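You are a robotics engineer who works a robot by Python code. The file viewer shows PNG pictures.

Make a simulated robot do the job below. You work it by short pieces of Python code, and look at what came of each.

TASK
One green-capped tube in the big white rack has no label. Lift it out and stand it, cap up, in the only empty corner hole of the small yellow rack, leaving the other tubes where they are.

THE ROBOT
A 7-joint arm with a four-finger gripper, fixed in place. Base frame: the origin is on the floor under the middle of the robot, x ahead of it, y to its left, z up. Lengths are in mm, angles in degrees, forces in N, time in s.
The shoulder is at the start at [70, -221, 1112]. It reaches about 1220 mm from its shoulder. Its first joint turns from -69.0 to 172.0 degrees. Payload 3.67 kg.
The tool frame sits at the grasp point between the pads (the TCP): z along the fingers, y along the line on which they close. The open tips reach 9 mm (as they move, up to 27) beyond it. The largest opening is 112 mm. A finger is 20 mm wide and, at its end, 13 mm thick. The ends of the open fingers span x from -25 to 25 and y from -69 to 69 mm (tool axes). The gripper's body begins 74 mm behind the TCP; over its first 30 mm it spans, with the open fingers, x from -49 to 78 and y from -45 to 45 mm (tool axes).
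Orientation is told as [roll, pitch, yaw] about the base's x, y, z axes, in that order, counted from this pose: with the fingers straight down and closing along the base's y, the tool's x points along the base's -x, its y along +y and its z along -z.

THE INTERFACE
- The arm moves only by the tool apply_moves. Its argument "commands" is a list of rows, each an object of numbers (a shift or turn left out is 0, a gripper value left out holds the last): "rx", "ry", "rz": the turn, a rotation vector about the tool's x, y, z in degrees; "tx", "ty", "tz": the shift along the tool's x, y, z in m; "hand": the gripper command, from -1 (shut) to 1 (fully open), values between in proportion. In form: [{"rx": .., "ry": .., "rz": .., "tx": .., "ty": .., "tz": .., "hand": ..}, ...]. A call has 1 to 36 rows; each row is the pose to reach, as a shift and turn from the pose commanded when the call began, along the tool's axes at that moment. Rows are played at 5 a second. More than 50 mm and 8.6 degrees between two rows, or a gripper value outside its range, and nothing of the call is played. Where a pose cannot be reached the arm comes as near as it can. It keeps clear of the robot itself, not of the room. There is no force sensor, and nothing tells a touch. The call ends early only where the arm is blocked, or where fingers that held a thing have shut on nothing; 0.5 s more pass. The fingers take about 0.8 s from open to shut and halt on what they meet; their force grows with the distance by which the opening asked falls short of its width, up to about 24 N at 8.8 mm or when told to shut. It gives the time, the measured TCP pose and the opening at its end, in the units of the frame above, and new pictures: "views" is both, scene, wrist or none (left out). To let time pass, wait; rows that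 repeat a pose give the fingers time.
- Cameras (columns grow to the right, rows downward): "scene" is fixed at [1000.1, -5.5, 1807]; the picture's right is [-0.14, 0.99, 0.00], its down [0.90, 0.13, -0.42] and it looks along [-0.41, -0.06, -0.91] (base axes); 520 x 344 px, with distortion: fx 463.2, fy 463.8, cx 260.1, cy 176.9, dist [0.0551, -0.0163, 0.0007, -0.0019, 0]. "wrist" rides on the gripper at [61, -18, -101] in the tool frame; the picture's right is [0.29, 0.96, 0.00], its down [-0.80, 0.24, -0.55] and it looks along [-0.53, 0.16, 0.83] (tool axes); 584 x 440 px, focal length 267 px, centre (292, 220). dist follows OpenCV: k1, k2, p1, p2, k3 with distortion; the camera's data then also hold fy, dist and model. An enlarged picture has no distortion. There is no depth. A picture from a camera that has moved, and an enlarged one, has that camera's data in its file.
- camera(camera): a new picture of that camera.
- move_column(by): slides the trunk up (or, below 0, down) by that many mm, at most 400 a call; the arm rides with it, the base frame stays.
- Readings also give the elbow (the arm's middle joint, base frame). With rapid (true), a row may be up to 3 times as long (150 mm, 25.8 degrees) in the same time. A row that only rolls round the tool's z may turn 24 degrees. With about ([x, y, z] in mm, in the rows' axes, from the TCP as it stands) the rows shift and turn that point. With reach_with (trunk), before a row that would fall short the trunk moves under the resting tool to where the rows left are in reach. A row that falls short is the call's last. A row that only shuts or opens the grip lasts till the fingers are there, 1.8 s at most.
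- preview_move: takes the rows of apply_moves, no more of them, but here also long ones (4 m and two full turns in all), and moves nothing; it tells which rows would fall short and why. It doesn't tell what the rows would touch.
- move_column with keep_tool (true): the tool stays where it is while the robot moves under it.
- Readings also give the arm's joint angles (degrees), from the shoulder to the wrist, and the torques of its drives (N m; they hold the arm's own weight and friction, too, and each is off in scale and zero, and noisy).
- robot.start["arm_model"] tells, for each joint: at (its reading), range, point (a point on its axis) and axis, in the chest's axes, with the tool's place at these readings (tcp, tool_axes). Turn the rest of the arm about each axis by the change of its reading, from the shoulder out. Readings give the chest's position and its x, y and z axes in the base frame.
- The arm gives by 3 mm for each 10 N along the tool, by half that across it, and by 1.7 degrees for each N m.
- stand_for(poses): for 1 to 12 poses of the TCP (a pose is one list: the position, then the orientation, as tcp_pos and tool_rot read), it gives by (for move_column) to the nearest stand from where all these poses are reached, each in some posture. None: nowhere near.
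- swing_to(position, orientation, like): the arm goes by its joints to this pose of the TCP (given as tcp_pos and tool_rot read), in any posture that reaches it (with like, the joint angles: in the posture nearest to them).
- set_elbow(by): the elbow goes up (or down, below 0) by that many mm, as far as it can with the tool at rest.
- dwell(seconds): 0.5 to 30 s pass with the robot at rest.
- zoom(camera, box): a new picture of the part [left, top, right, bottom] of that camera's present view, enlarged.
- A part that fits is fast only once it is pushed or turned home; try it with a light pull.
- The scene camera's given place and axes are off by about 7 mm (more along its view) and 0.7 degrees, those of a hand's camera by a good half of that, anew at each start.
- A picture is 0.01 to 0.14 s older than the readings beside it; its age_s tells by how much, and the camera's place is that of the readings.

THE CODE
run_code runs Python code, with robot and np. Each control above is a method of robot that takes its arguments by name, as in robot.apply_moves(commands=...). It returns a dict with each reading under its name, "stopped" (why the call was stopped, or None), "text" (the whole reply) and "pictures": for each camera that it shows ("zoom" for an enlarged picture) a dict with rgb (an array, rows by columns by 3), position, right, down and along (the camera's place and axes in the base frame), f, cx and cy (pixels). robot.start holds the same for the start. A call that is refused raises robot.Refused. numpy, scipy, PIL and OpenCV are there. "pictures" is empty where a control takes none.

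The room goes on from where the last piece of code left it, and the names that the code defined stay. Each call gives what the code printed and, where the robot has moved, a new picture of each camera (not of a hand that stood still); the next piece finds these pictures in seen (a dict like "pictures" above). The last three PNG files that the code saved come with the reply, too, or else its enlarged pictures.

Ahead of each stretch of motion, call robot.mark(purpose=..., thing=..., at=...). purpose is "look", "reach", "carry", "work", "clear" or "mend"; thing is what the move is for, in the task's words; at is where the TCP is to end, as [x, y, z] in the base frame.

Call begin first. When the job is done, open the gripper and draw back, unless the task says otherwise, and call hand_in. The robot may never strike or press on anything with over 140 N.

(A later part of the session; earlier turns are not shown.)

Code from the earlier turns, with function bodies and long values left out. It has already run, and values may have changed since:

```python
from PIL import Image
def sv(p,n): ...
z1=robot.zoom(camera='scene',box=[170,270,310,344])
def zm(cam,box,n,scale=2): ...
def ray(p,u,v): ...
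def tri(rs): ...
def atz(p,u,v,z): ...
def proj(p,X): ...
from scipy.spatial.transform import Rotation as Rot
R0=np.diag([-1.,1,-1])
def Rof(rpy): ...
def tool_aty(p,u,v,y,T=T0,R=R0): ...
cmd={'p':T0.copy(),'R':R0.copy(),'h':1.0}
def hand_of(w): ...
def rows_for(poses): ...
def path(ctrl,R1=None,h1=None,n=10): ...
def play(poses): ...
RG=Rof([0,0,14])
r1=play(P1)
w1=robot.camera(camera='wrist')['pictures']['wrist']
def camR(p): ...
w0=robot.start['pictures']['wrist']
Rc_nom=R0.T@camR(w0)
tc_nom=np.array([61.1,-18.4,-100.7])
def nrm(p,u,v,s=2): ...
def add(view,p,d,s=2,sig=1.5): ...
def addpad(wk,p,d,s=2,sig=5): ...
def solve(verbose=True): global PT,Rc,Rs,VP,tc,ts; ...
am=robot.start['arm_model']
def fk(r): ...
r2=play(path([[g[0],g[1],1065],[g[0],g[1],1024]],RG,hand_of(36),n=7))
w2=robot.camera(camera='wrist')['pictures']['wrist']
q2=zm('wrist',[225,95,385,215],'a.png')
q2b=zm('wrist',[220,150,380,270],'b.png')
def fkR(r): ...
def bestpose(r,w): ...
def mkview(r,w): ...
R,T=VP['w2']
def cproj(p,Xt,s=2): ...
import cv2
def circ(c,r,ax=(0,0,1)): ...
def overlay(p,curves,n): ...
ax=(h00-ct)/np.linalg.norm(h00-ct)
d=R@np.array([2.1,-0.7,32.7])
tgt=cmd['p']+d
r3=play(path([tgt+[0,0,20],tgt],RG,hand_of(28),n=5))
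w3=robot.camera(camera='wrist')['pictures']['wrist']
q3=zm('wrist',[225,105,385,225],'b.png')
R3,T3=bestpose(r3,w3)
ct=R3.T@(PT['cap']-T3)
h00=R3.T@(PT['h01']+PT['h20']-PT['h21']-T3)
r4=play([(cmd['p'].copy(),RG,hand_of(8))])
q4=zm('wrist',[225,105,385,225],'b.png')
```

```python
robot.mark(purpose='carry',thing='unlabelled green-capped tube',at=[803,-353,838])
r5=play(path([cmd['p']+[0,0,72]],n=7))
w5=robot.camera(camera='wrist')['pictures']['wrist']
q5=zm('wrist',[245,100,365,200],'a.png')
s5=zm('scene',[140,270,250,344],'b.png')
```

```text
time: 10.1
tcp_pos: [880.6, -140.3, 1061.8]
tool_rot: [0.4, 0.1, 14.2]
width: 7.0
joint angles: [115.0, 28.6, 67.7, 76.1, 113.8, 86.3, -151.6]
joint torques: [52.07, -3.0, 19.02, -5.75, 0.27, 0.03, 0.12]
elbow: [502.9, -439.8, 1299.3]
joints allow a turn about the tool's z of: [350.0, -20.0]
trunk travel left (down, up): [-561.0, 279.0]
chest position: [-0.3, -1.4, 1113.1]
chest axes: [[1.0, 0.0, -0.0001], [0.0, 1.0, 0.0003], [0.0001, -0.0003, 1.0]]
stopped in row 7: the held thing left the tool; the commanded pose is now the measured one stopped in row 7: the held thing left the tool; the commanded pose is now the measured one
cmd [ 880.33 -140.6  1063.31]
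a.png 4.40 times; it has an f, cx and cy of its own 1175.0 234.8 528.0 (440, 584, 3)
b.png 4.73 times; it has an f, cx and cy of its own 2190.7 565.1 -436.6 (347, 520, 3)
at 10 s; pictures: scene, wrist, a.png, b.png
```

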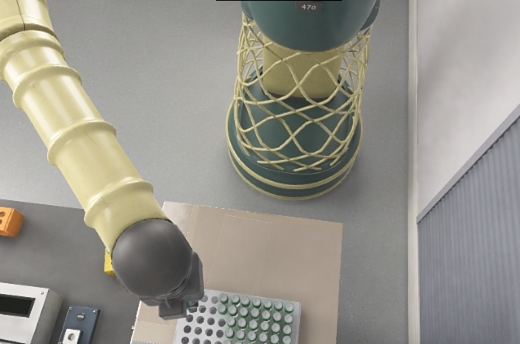

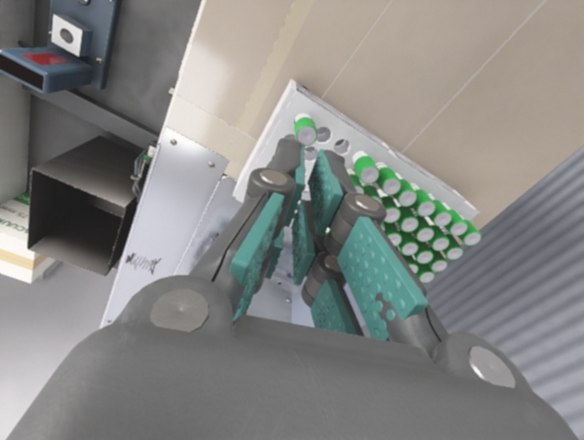

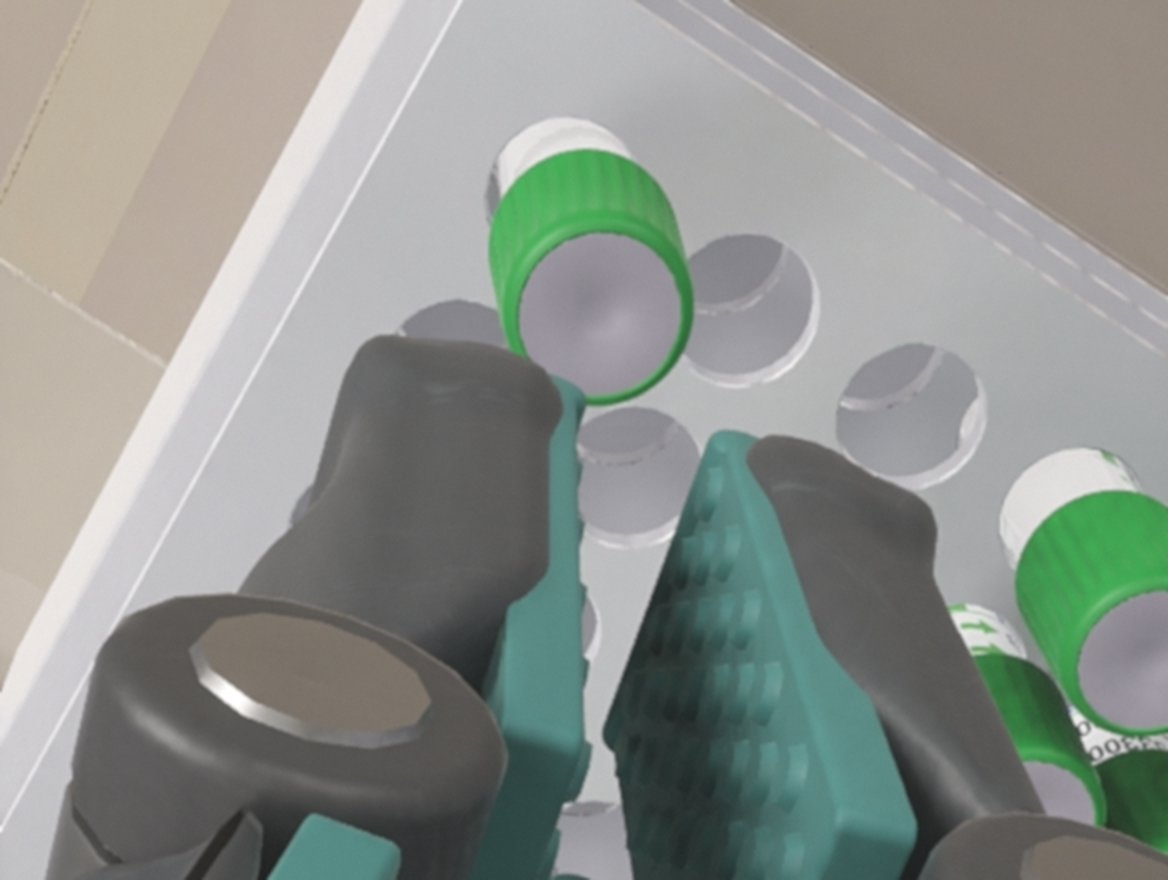

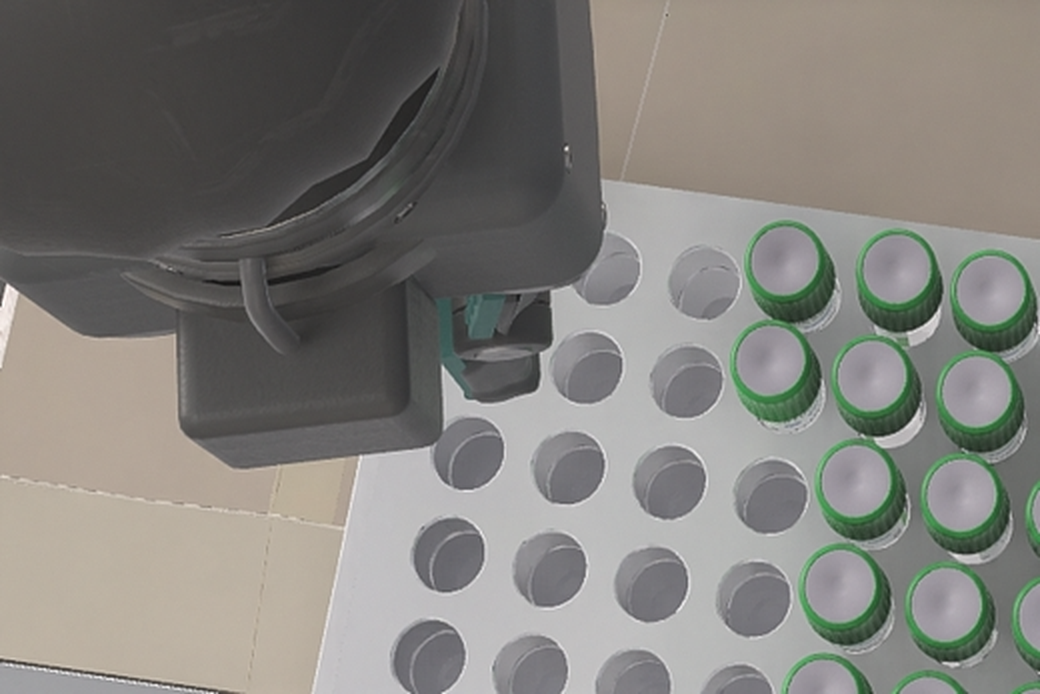

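```python
def sray(p,u,v,s=2):
    d=Rs@np.r_[nrm(p,u,v,s),1];return ts,d/np.linalg.norm(d)
def satz(p,u,v,z,s=2):
    o,d=sray(p,u,v,s);return o+d*(z-o[2])/d[2]
for k,uv in {'h02':(704,282),'h11':(587,368),'h12':(686,381),'h20':(468,453),'h21':(568,467),'h22':(669,482),'h31':(550,569),'h32':(651,583),'h33':(753,598),'c03':(784,258),'c04':(895,267),'c13':(770,360),'c14':(873,375)}.items():
    print(k,satz(s5,*uv,PT[k][2])-PT[k])
R5,T5=bestpose(r5,w5);print(T5)
def watz(p,u,v,z,R,T,s=2):
    o=T+R@tc;d=R@Rc@np.r_[nrm(p,u,v,s),1];return o+d*(z-o[2])/d[2]
for k,uv in {'cap':(600,315),'h01':(745,310),'h02':(912,415)}.items(): print(k,watz(q5,*uv,PT[k][2],R5,T5)-PT[k])
s5b=zm('scene',[170,270,310,344],'a.png')
q5b=zm('wrist',[260,65,400,170],'b.png')
Image.fromarray(z1['pictures']['zoom']['rgb']).resize((1040,694),Image.LANCZOS).save('c.png')
```

```text
h02 [-0.57  0.17  0.  ]
h11 [-0.46  0.07  0.  ]
h12 [-0.5 -0.1  0. ]
h20 [-0.56 -0.01  0.  ]
h21 [-0.55 -0.1   0.  ]
h22 [-0.42 -0.12  0.  ]
h31 [-0.91 -0.17  0.  ]
h32 [-0.66 -0.15  0.  ]
h33 [-0.61 -0.32  0.  ]
c03 [-0.53 -0.19  0.  ]
c04 [-1.43  0.94  0.  ]
c13 [-0.85  0.31  0.  ]
c14 [-0.59  0.18  0.  ]
[ 880.63 -140.81 1062.52]
cap [-1.67  2.82  0.  ]
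h01 [-0.61  0.6   0.  ]
h02 [-0.72  0.34  0.  ]
a.png 3.73 times; it has an f, cx and cy of its own 1728.2 334.0 -307.6 (347, 520, 3)
b.png 4.17 times; it has an f, cx and cy of its own 1113.9 133.5 647.6 (440, 584, 3)
at 10 s; pictures: a.png, b.png, c.png
```

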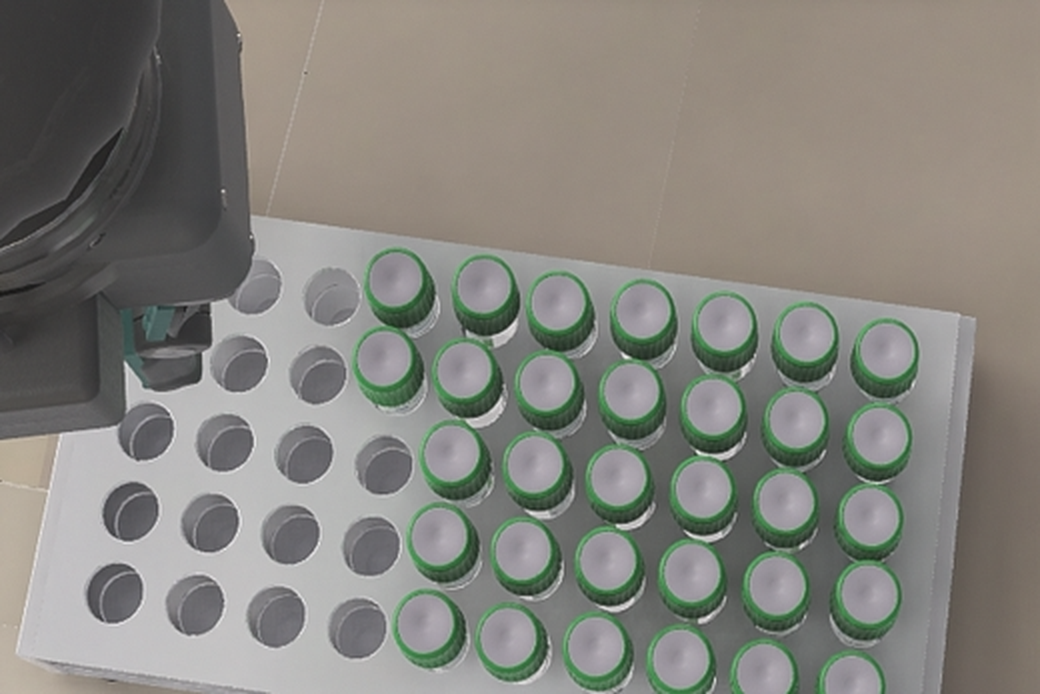

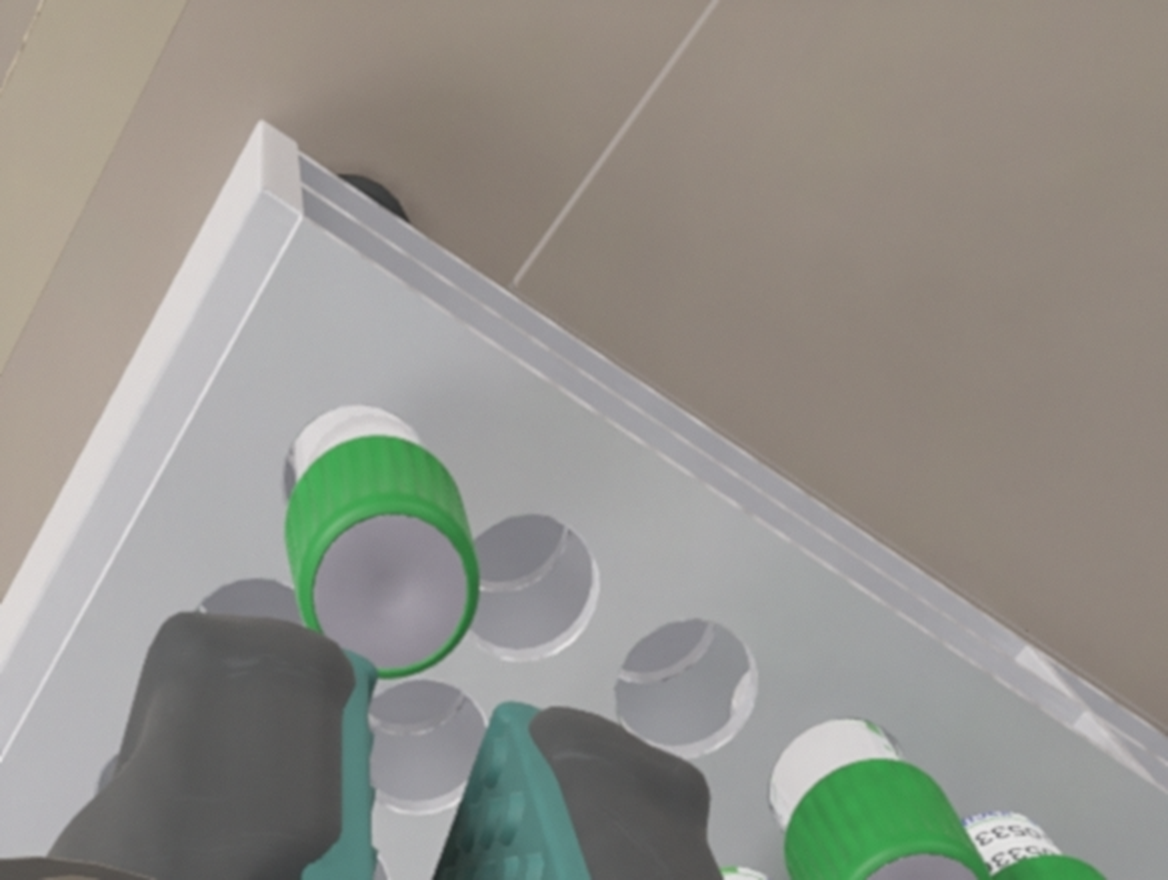

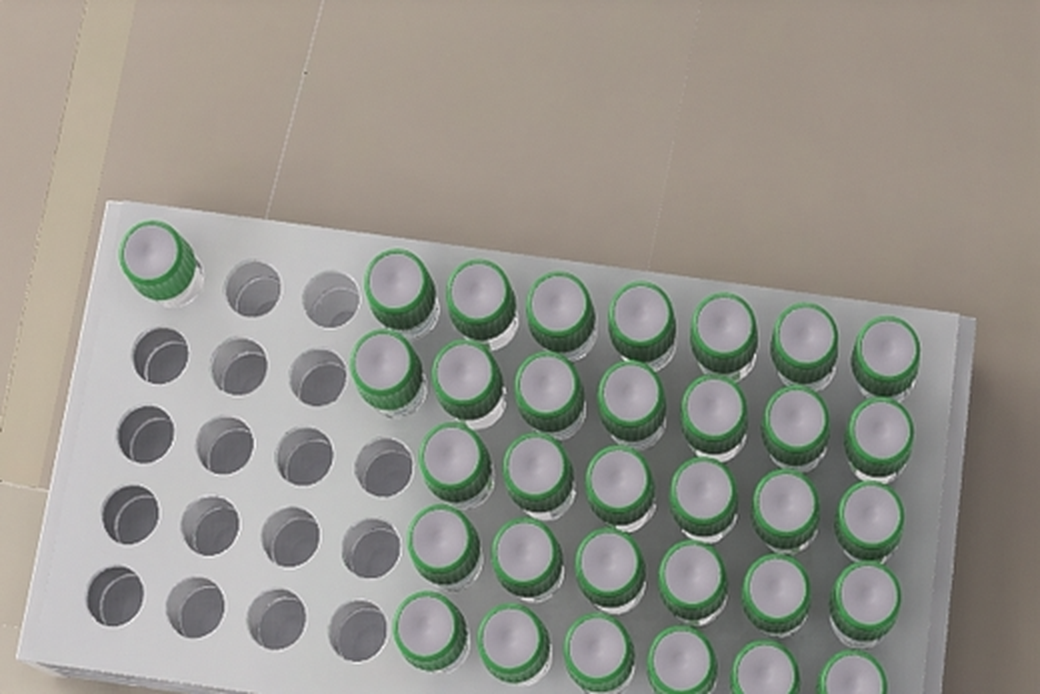

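```python
def play(poses):
    r=robot.apply_moves(commands=rows_for(poses));print(r['text'])
    cmd['p'],cmd['R'],cmd['h']=np.array(poses[-1][0],float),poses[-1][1],poses[-1][2]
    if r['stopped']:
        cmd['R'],cmd['p']=bestpose(r,robot.camera(camera='wrist')['pictures']['wrist'])
    print('cmd',cmd['p'].round(2))
    return r
def rpy(R): return Rot.from_matrix(R@R0.T).as_euler('xyz',degrees=True)
print(rpy(R5),rpy(R3),rpy(fkR(r5)))
cmd['p'],cmd['R']=T5.copy(),R5.copy()
H0=np.array([865.85,-142.9,949.5])
g=H0-RG@np.array([15,0,0]);g[2]=987.5
robot.mark(purpose='mend',thing='unlabelled green-capped tube',at=[float(v) for v in g.round(1)])
P=path([g+[0,0,40],g],RG,hand_of(28),n=9)
P=[(p,R,hand_of(28)) for p,R,h in P]
r6=play(P)
w6=robot.camera(camera='wrist')['pictures']['wrist']
q6=zm('wrist',[225,105,385,225],'b.png')
R6,T6=bestpose(r6,w6);h00=R6.T@(H0-T6);print(T6,rpy(R6),h00)
overlay(q6,[circ([15,0,3.5],6.3),circ([15,0,22.5],8),circ([15,0,38],7.)],'a.png')
```

```text
[ 0.31  0.11 14.09] [ 0.28  0.16 14.03] [ 0.3   0.05 14.03]
time: 12.4
tcp_pos: [880.0, -141.4, 985.5]
tool_rot: [0.4, 0.2, 14.2]
width: 28.7
joint angles: [111.1, 29.3, 66.1, 78.7, 111.1, 81.3, -150.2]
joint torques: [53.28, -3.9, 21.94, -5.18, 0.23, -0.06, 0.16]
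elbow: [513.0, -448.1, 1270.6]
joints allow a turn about the tool's z of: [350.0, -20.0]
trunk travel left (down, up): [-561.0, 279.0]
chest position: [-0.2, -1.5, 1113.2]
chest axes: [[1.0, 0.0, -0.0003], [0.0, 1.0, 0.0005], [0.0003, -0.0005, 1.0]]
cmd [ 880.4  -139.27  987.5 ]
b.png 3.65 times; it has an f, cx and cy of its own 974.7 244.6 420.8 (440, 584, 3)
[ 879.88 -141.15  986.35] [ 0.32  0.18 14.09] [13.92  1.51 36.9 ]
at 12 s; pictures: scene, wrist, b.png, a.png
```

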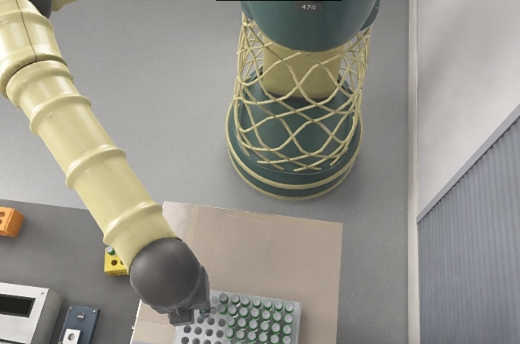

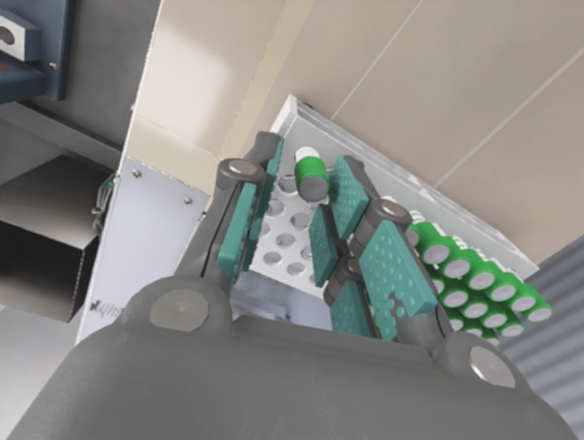

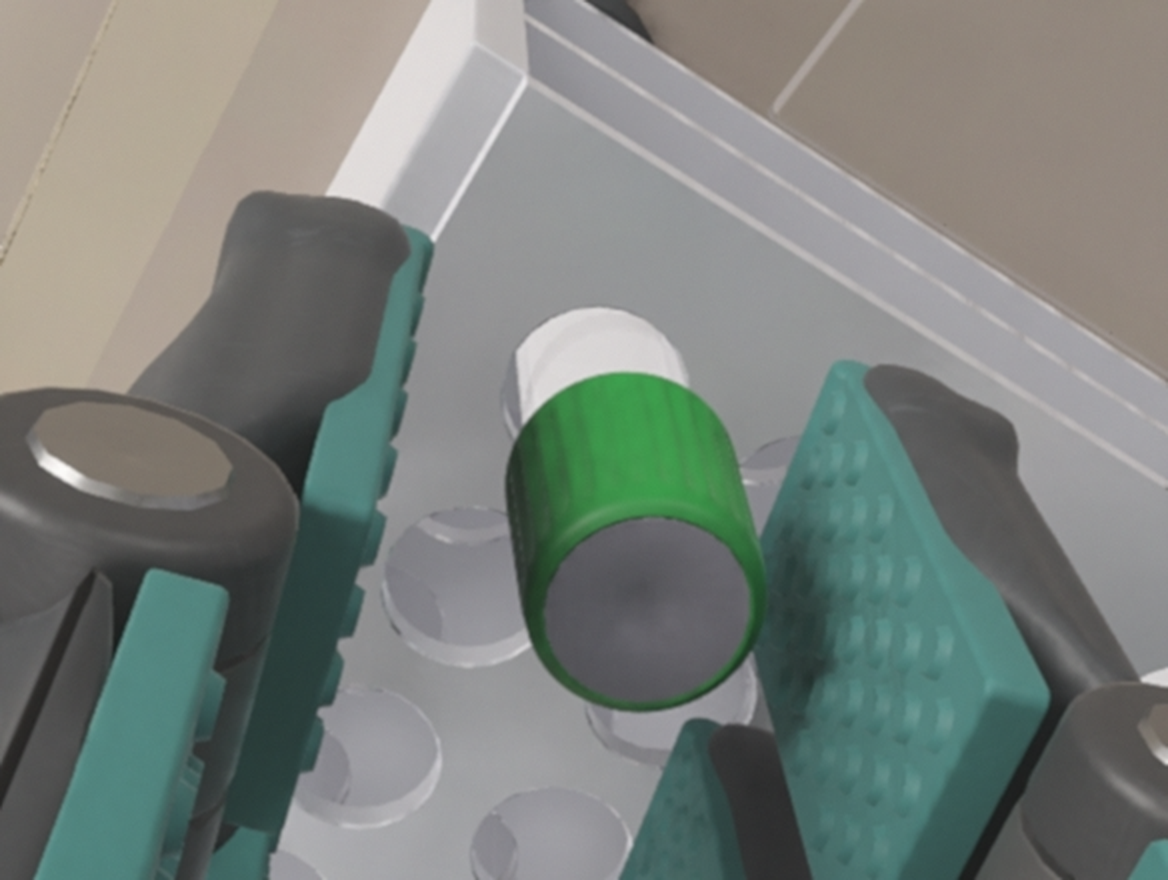

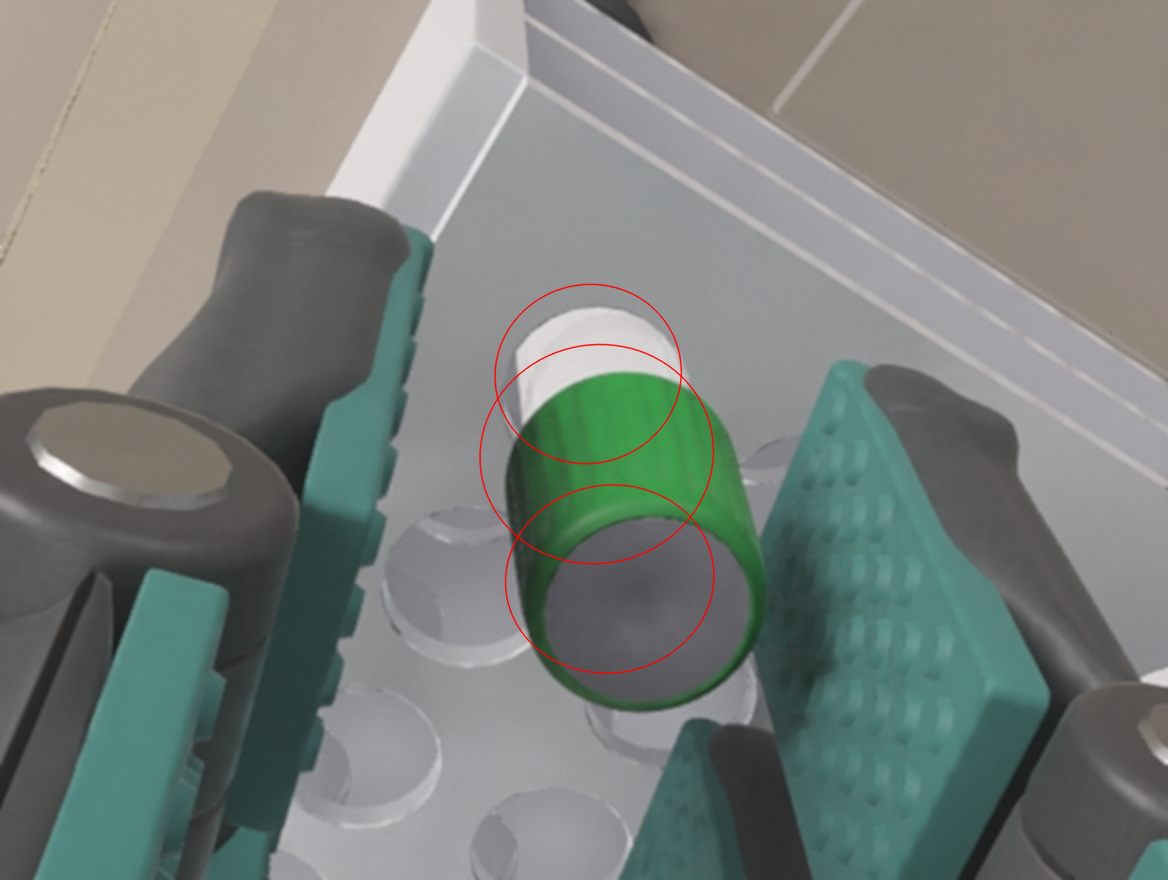

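```python
def tatz(p,u,v,z,s=2):
    d=Rc@np.r_[nrm(p,u,v,s),1];return tc+d*(z-tc[2])/d[2]
ht=tatz(q6,596,399,36.9);ct=tatz(q6,648,610,2.4);print(ht,ct)
overlay(q6,[circ(ct,6.3),circ(ht,7.1)],'a.png')
for r,c in [(r1,[850,-120,1120]),(r2,[882.33,-139.46,1024]),(r3,[880.33,-140.6,991.31]),(r4,[880.33,-140.6,991.31]),(r5,[880.33,-140.6,1063.31]),(r6,[880.4,-139.27,987.5])]:
    print(np.array(r['chest axes']).T@fk(r)+r['chest position']-c,np.array(r['tcp_pos'])-c,rpy(fkR(r)),r['tool_rot'])
print(tatz(q4,532,272,26.3),tatz(q4,742,337,26.3),tatz(q6,434,240,26.6),tatz(q6,835,361,26.6))
```

```text
[13.85  1.01 36.9 ] [14.37  2.64  2.4 ]
[-0.87 -1.32  0.17] [-1.1 -0.5  0. ] [ 0.02  0.06 14.13] [0.1, 0.0, 14.0]
[0.93 0.69 1.06] [1.17 1.46 1.2 ] [ 0.1   0.19 14.04] [0.2, 0.1, 14.0]
[ 0.39 -0.63  1.08] [-0.23  0.4  -0.11] [ 0.25  0.13 13.98] [0.4, 0.2, 14.2]
[ 0.3  -0.72  1.15] [-0.03  0.   -0.41] [ 0.25  0.13 14.08] [0.4, 0.2, 14.2]
[-0.21 -1.03 -0.06] [ 0.27  0.3  -1.51] [ 0.3   0.05 14.03] [0.4, 0.1, 14.2]
[-1.21 -1.86 -0.31] [-0.4  -2.13 -2.  ] [ 0.28  0.15 14.09] [0.4, 0.2, 14.2]
[24.81 -7.64 26.3 ] [24.69  7.4  26.3 ] [ 24.88 -14.48  26.6 ] [24.87 14.2  26.6 ]
at 12 s; pictures: a.png
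```

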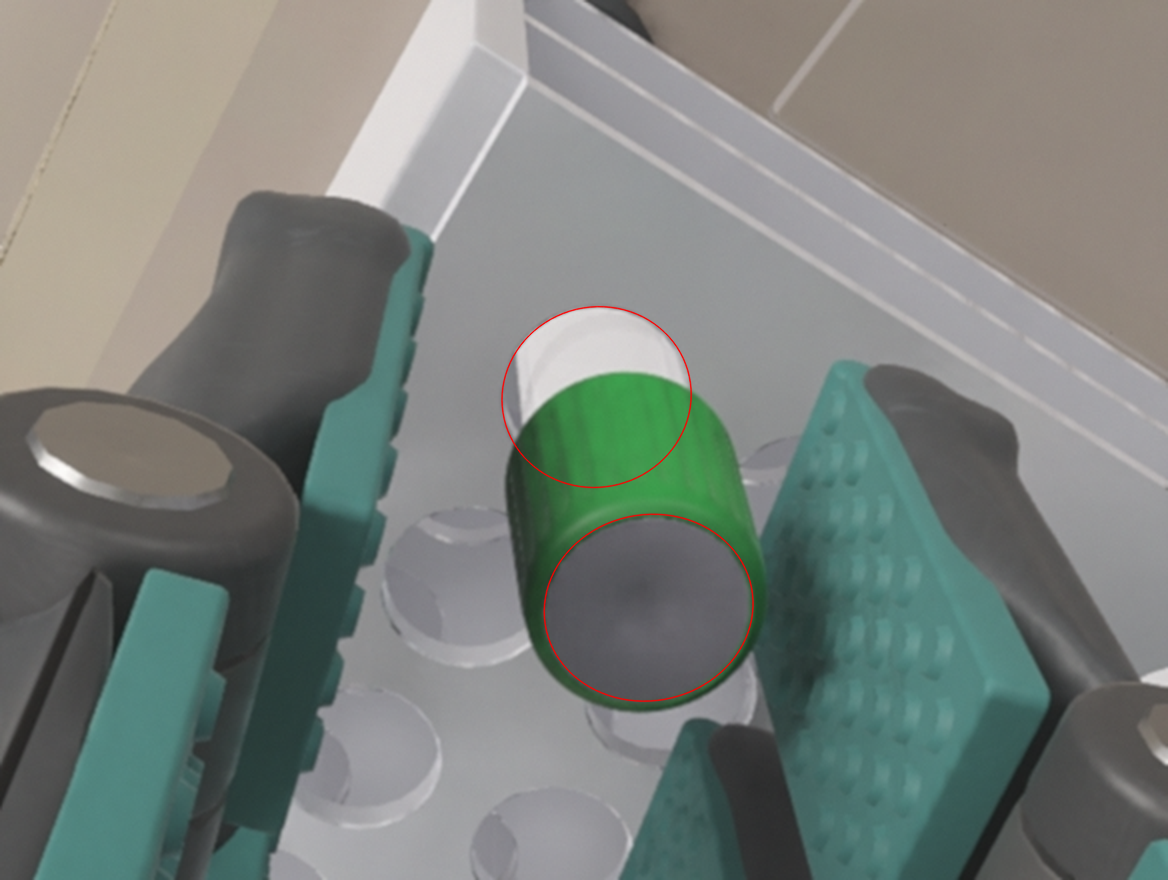

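```python
RG2=Rot.from_euler('xyz',[-0.3,-0.15,0],degrees=True).as_matrix()@RG
t=cmd['p']+RG@np.array([0,1.35,0])
r7=play([(t,RG2,hand_of(24)),(t,RG2,hand_of(20)),(t,RG2,-1)])
w7=robot.camera(camera='wrist')['pictures']['wrist']
q7=zm('wrist',[225,105,385,225],'b.png')
R7,T7=bestpose(r7,w7);print(T7,rpy(R7),R7.T@(H0-T7))
overlay(q7,[circ([14.2,-.1,2.4],6.3),circ([14,-.1,36.9],7.1)],'a.png')
```

```text
time: 13.3
tcp_pos: [880.1, -138.2, 987.2]
tool_rot: [-0.2, -0.4, 14.1]
width: 15.6
joint angles: [111.3, 29.2, 66.0, 79.0, 110.6, 81.0, -149.7]
joint torques: [53.3, -3.92, 19.74, -5.73, 0.27, 0.0, 0.11]
elbow: [513.9, -444.1, 1267.2]
joints allow a turn about the tool's z of: [350.0, -20.0]
trunk travel left (down, up): [-561.0, 279.0]
chest position: [-0.2, -1.4, 1113.2]
chest axes: [[1.0, 0.0, -0.0003], [0.0, 1.0, 0.0004], [0.0003, -0.0004, 1.0]]
cmd [ 880.08 -137.96  987.5 ]
b.png 3.65 times; it has an f, cx and cy of its own 974.7 244.6 420.8 (440, 584, 3)
[ 879.86 -138.74  987.41] [-0.18 -0.35 14.04] [14.83 -0.51 37.82]
at 13 s; pictures: scene, wrist, b.png, a.png
```

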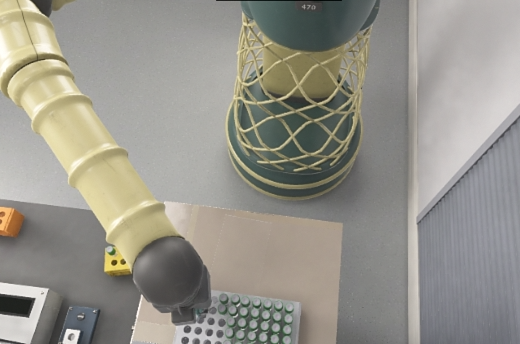

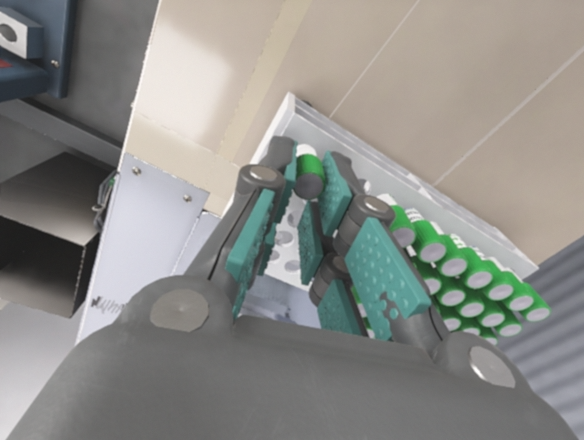

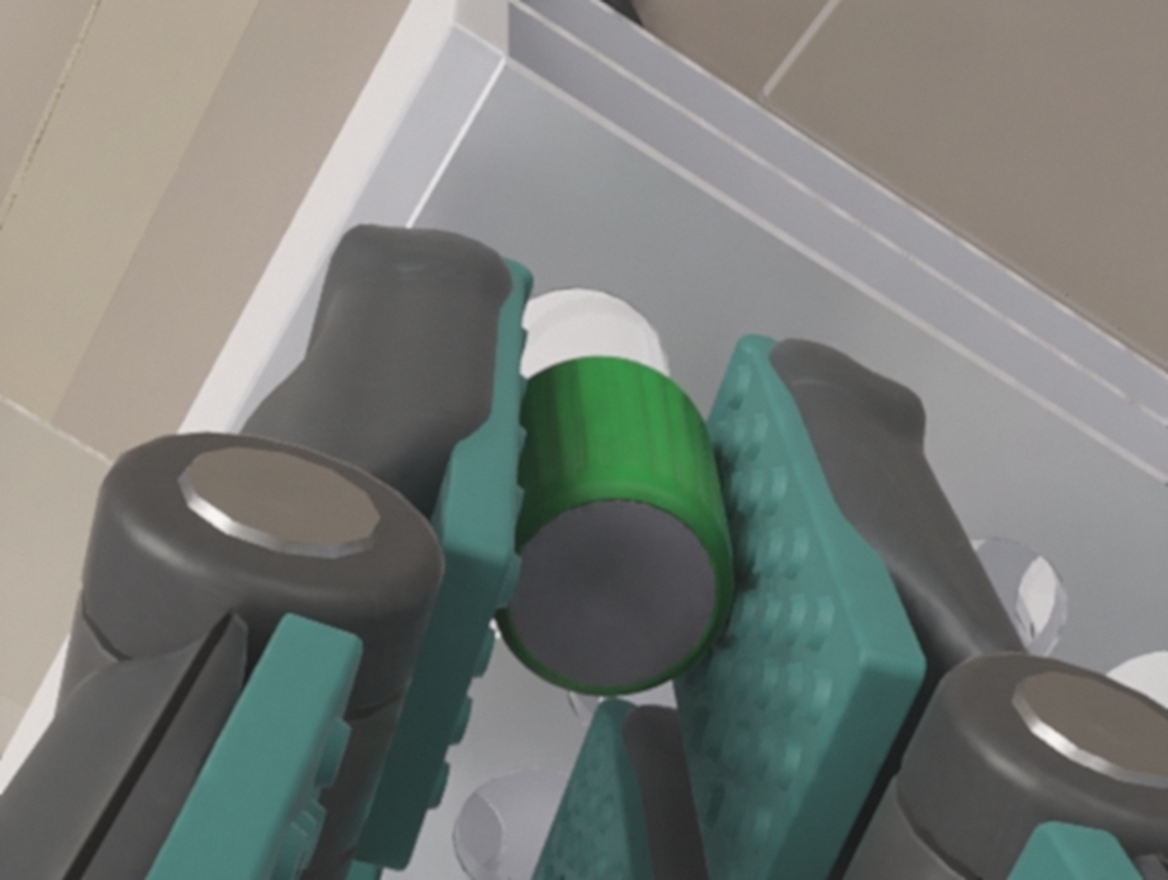

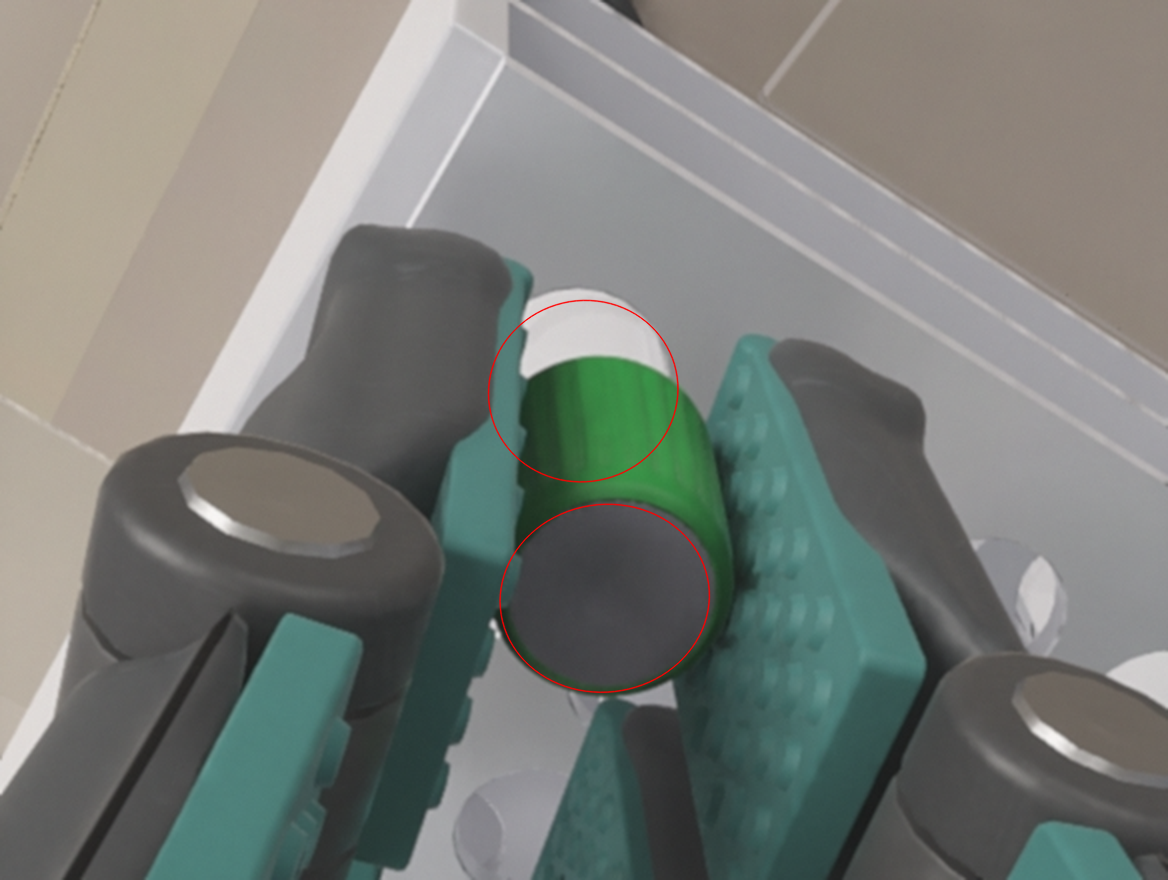

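```python
robot.mark(purpose='carry',thing='unlabelled green-capped tube',at=[803,-353,834])
t=cmd['p']+RG@np.array([0,-.45,0])
r8=play(path([t+[0,0,1],t+[0,0,20]],n=7))
w8=robot.camera(camera='wrist')['pictures']['wrist']
q8=zm('wrist',[225,105,385,225],'b.png')
R8,T8=bestpose(r8,w8);print(T8,rpy(R8),R8.T@(H0-T8))
overlay(q8,[circ([14.3,.1,3],6.3),circ(R8.T@(H0-T8),7.1)],'a.png')
s8=zm('scene',[170,270,310,344],'c.png')
```

```text
time: 15.0
tcp_pos: [880.7, -138.0, 1006.2]
tool_rot: [-0.2, -0.4, 14.1]
width: 15.6
joint angles: [112.2, 29.0, 66.4, 78.4, 111.3, 82.3, -150.1]
joint torques: [52.9, -1.99, 20.05, -4.92, 0.15, 0.03, 0.31]
elbow: [510.8, -443.6, 1278.9]
joints allow a turn about the tool's z of: [350.0, -20.0]
trunk travel left (down, up): [-561.0, 279.0]
chest position: [-0.4, -1.4, 1113.2]
chest axes: [[1.0, 0.0, -0.0001], [0.0, 1.0, 0.0003], [0.0001, -0.0003, 1.0]]
cmd [ 880.19 -138.4  1007.5 ]
b.png 3.65 times; it has an f, cx and cy of its own 974.7 244.6 420.8 (440, 584, 3)
[ 880.41 -138.84 1005.89] [-0.2  -0.28 14.07] [15.38 -0.2  56.32]
c.png 3.73 times; it has an f, cx and cy of its own 1728.2 334.0 -307.6 (347, 520, 3)
at 15 s; pictures: scene, wrist, b.png, a.png, c.png
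```

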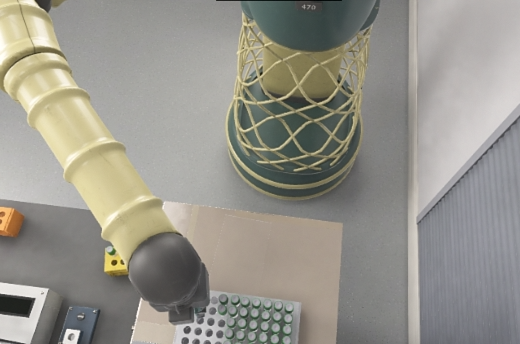

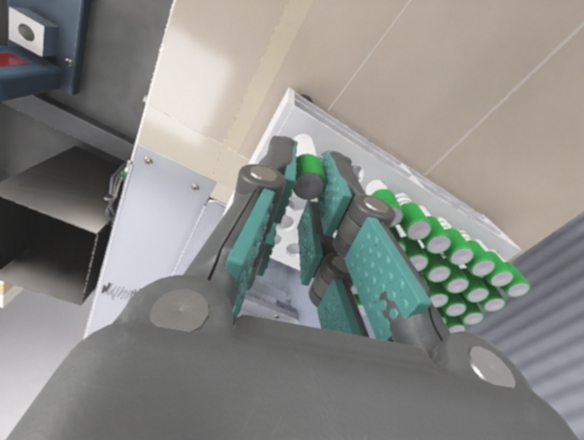

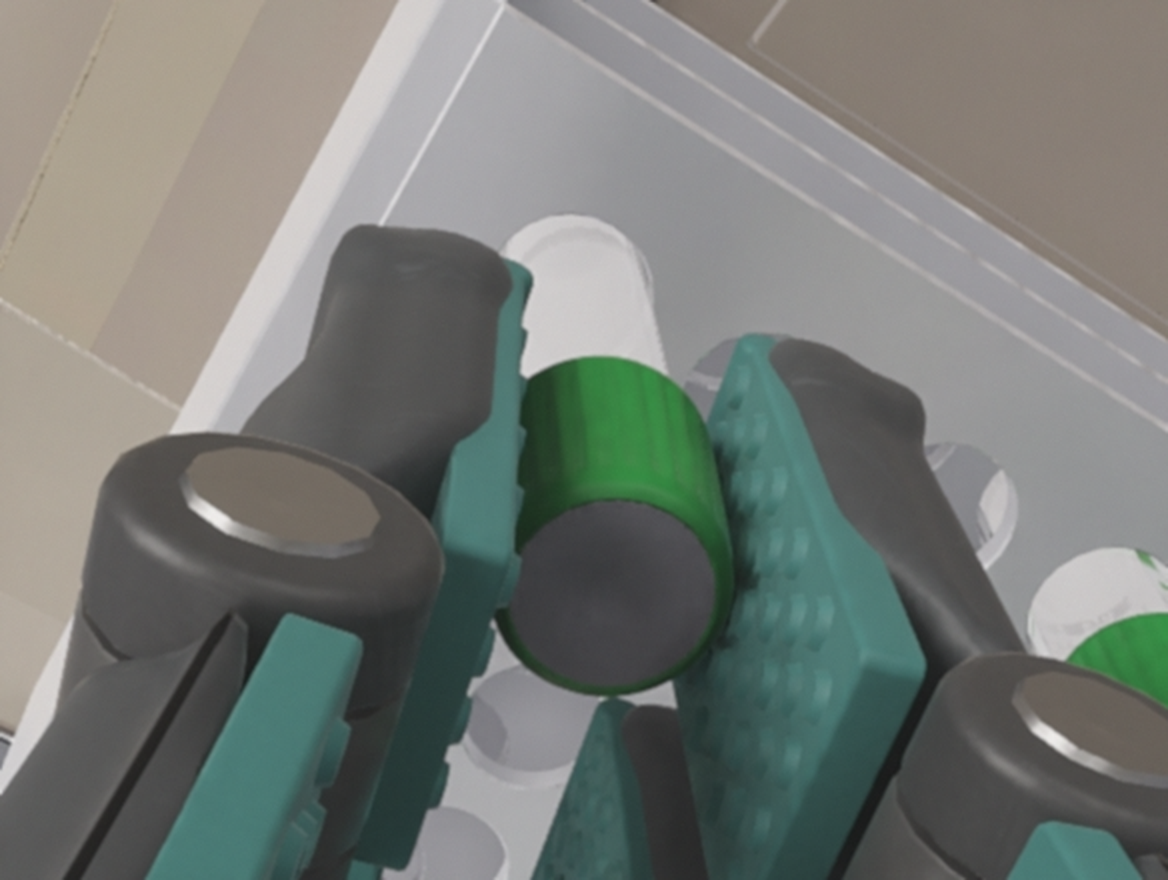

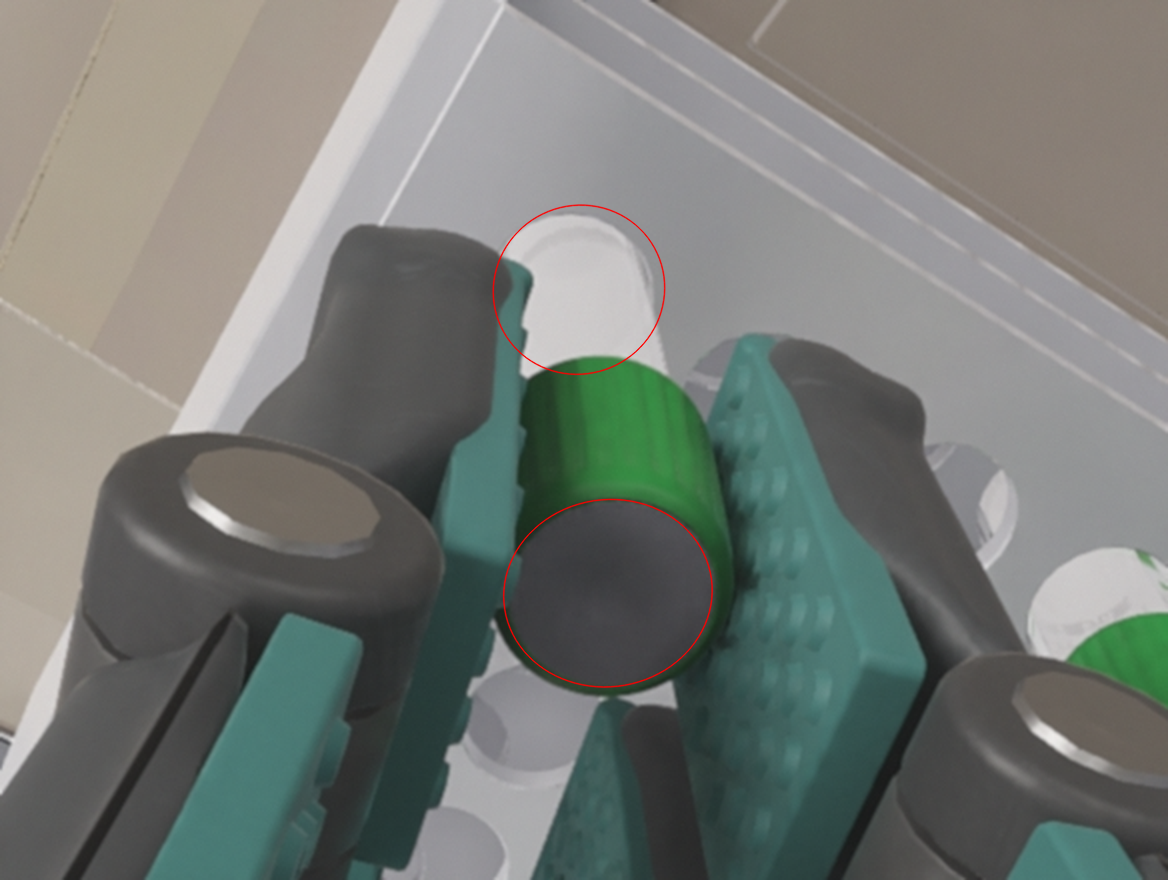

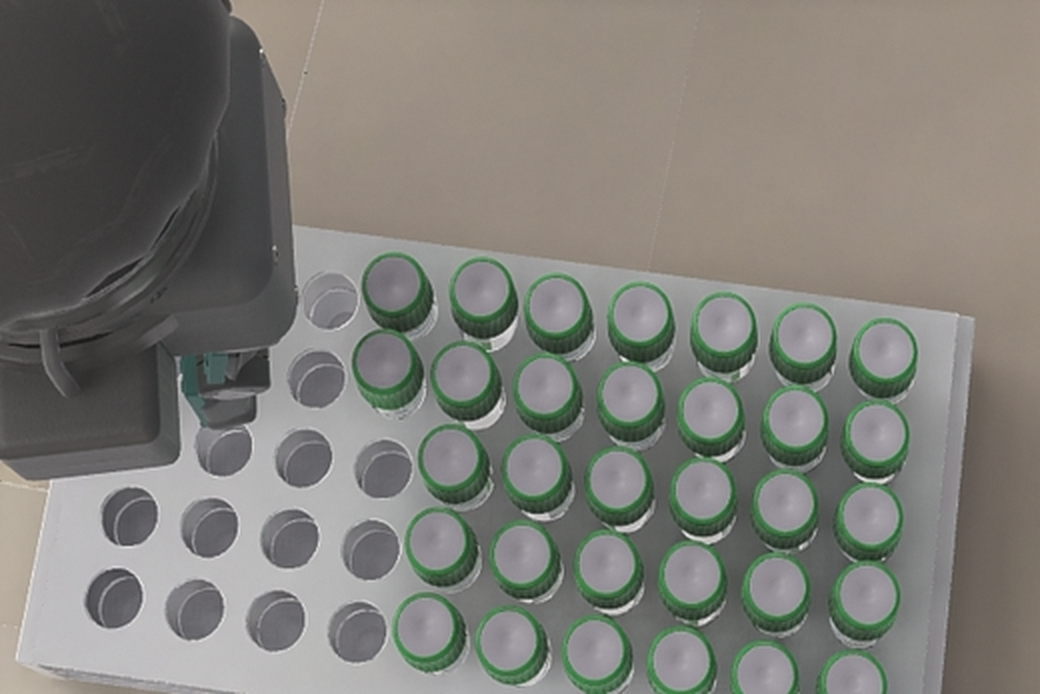

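```python
r9=play(path([cmd['p']+[-.2,-.1,20]],n=7))
w9=robot.camera(camera='wrist')['pictures']['wrist']
q9=zm('wrist',[225,105,385,225],'b.png')
R9,T9=bestpose(r9,w9);print(T9,rpy(R9),R9.T@(H0-T9))
overlay(q9,[circ([14.3,.1,3],6.3),circ(R9.T@(H0+[1,-.3,0]-T9),7.1)],'a.png')
s9=zm('scene',[170,270,310,344],'c.png')
```

```text
time: 16.7
tcp_pos: [878.6, -138.5, 1027.1]
tool_rot: [-0.2, -0.4, 14.0]
width: 15.6
joint angles: [113.3, 29.0, 67.0, 77.9, 112.0, 83.7, -150.4]
joint torques: [51.31, -2.43, 19.72, -6.57, 0.19, 0.1, 0.09]
elbow: [508.5, -442.6, 1288.4]
joints allow a turn about the tool's z of: [350.0, -20.0]
trunk travel left (down, up): [-561.0, 279.0]
chest position: [-0.2, -1.4, 1113.2]
chest axes: [[1.0, 0.0, -0.0003], [0.0, 1.0, 0.0004], [0.0003, -0.0004, 1.0]]
cmd [ 879.99 -138.5  1027.5 ]
b.png 3.65 times; it has an f, cx and cy of its own 974.7 244.6 420.8 (440, 584, 3)
[ 879.83 -139.04 1027.41] [-0.15 -0.32 14.03] [14.94 -0.14 77.82]
c.png 3.73 times; it has an f, cx and cy of its own 1728.2 334.0 -307.6 (347, 520, 3)
at 17 s; pictures: scene, wrist, b.png, a.png, c.png
```

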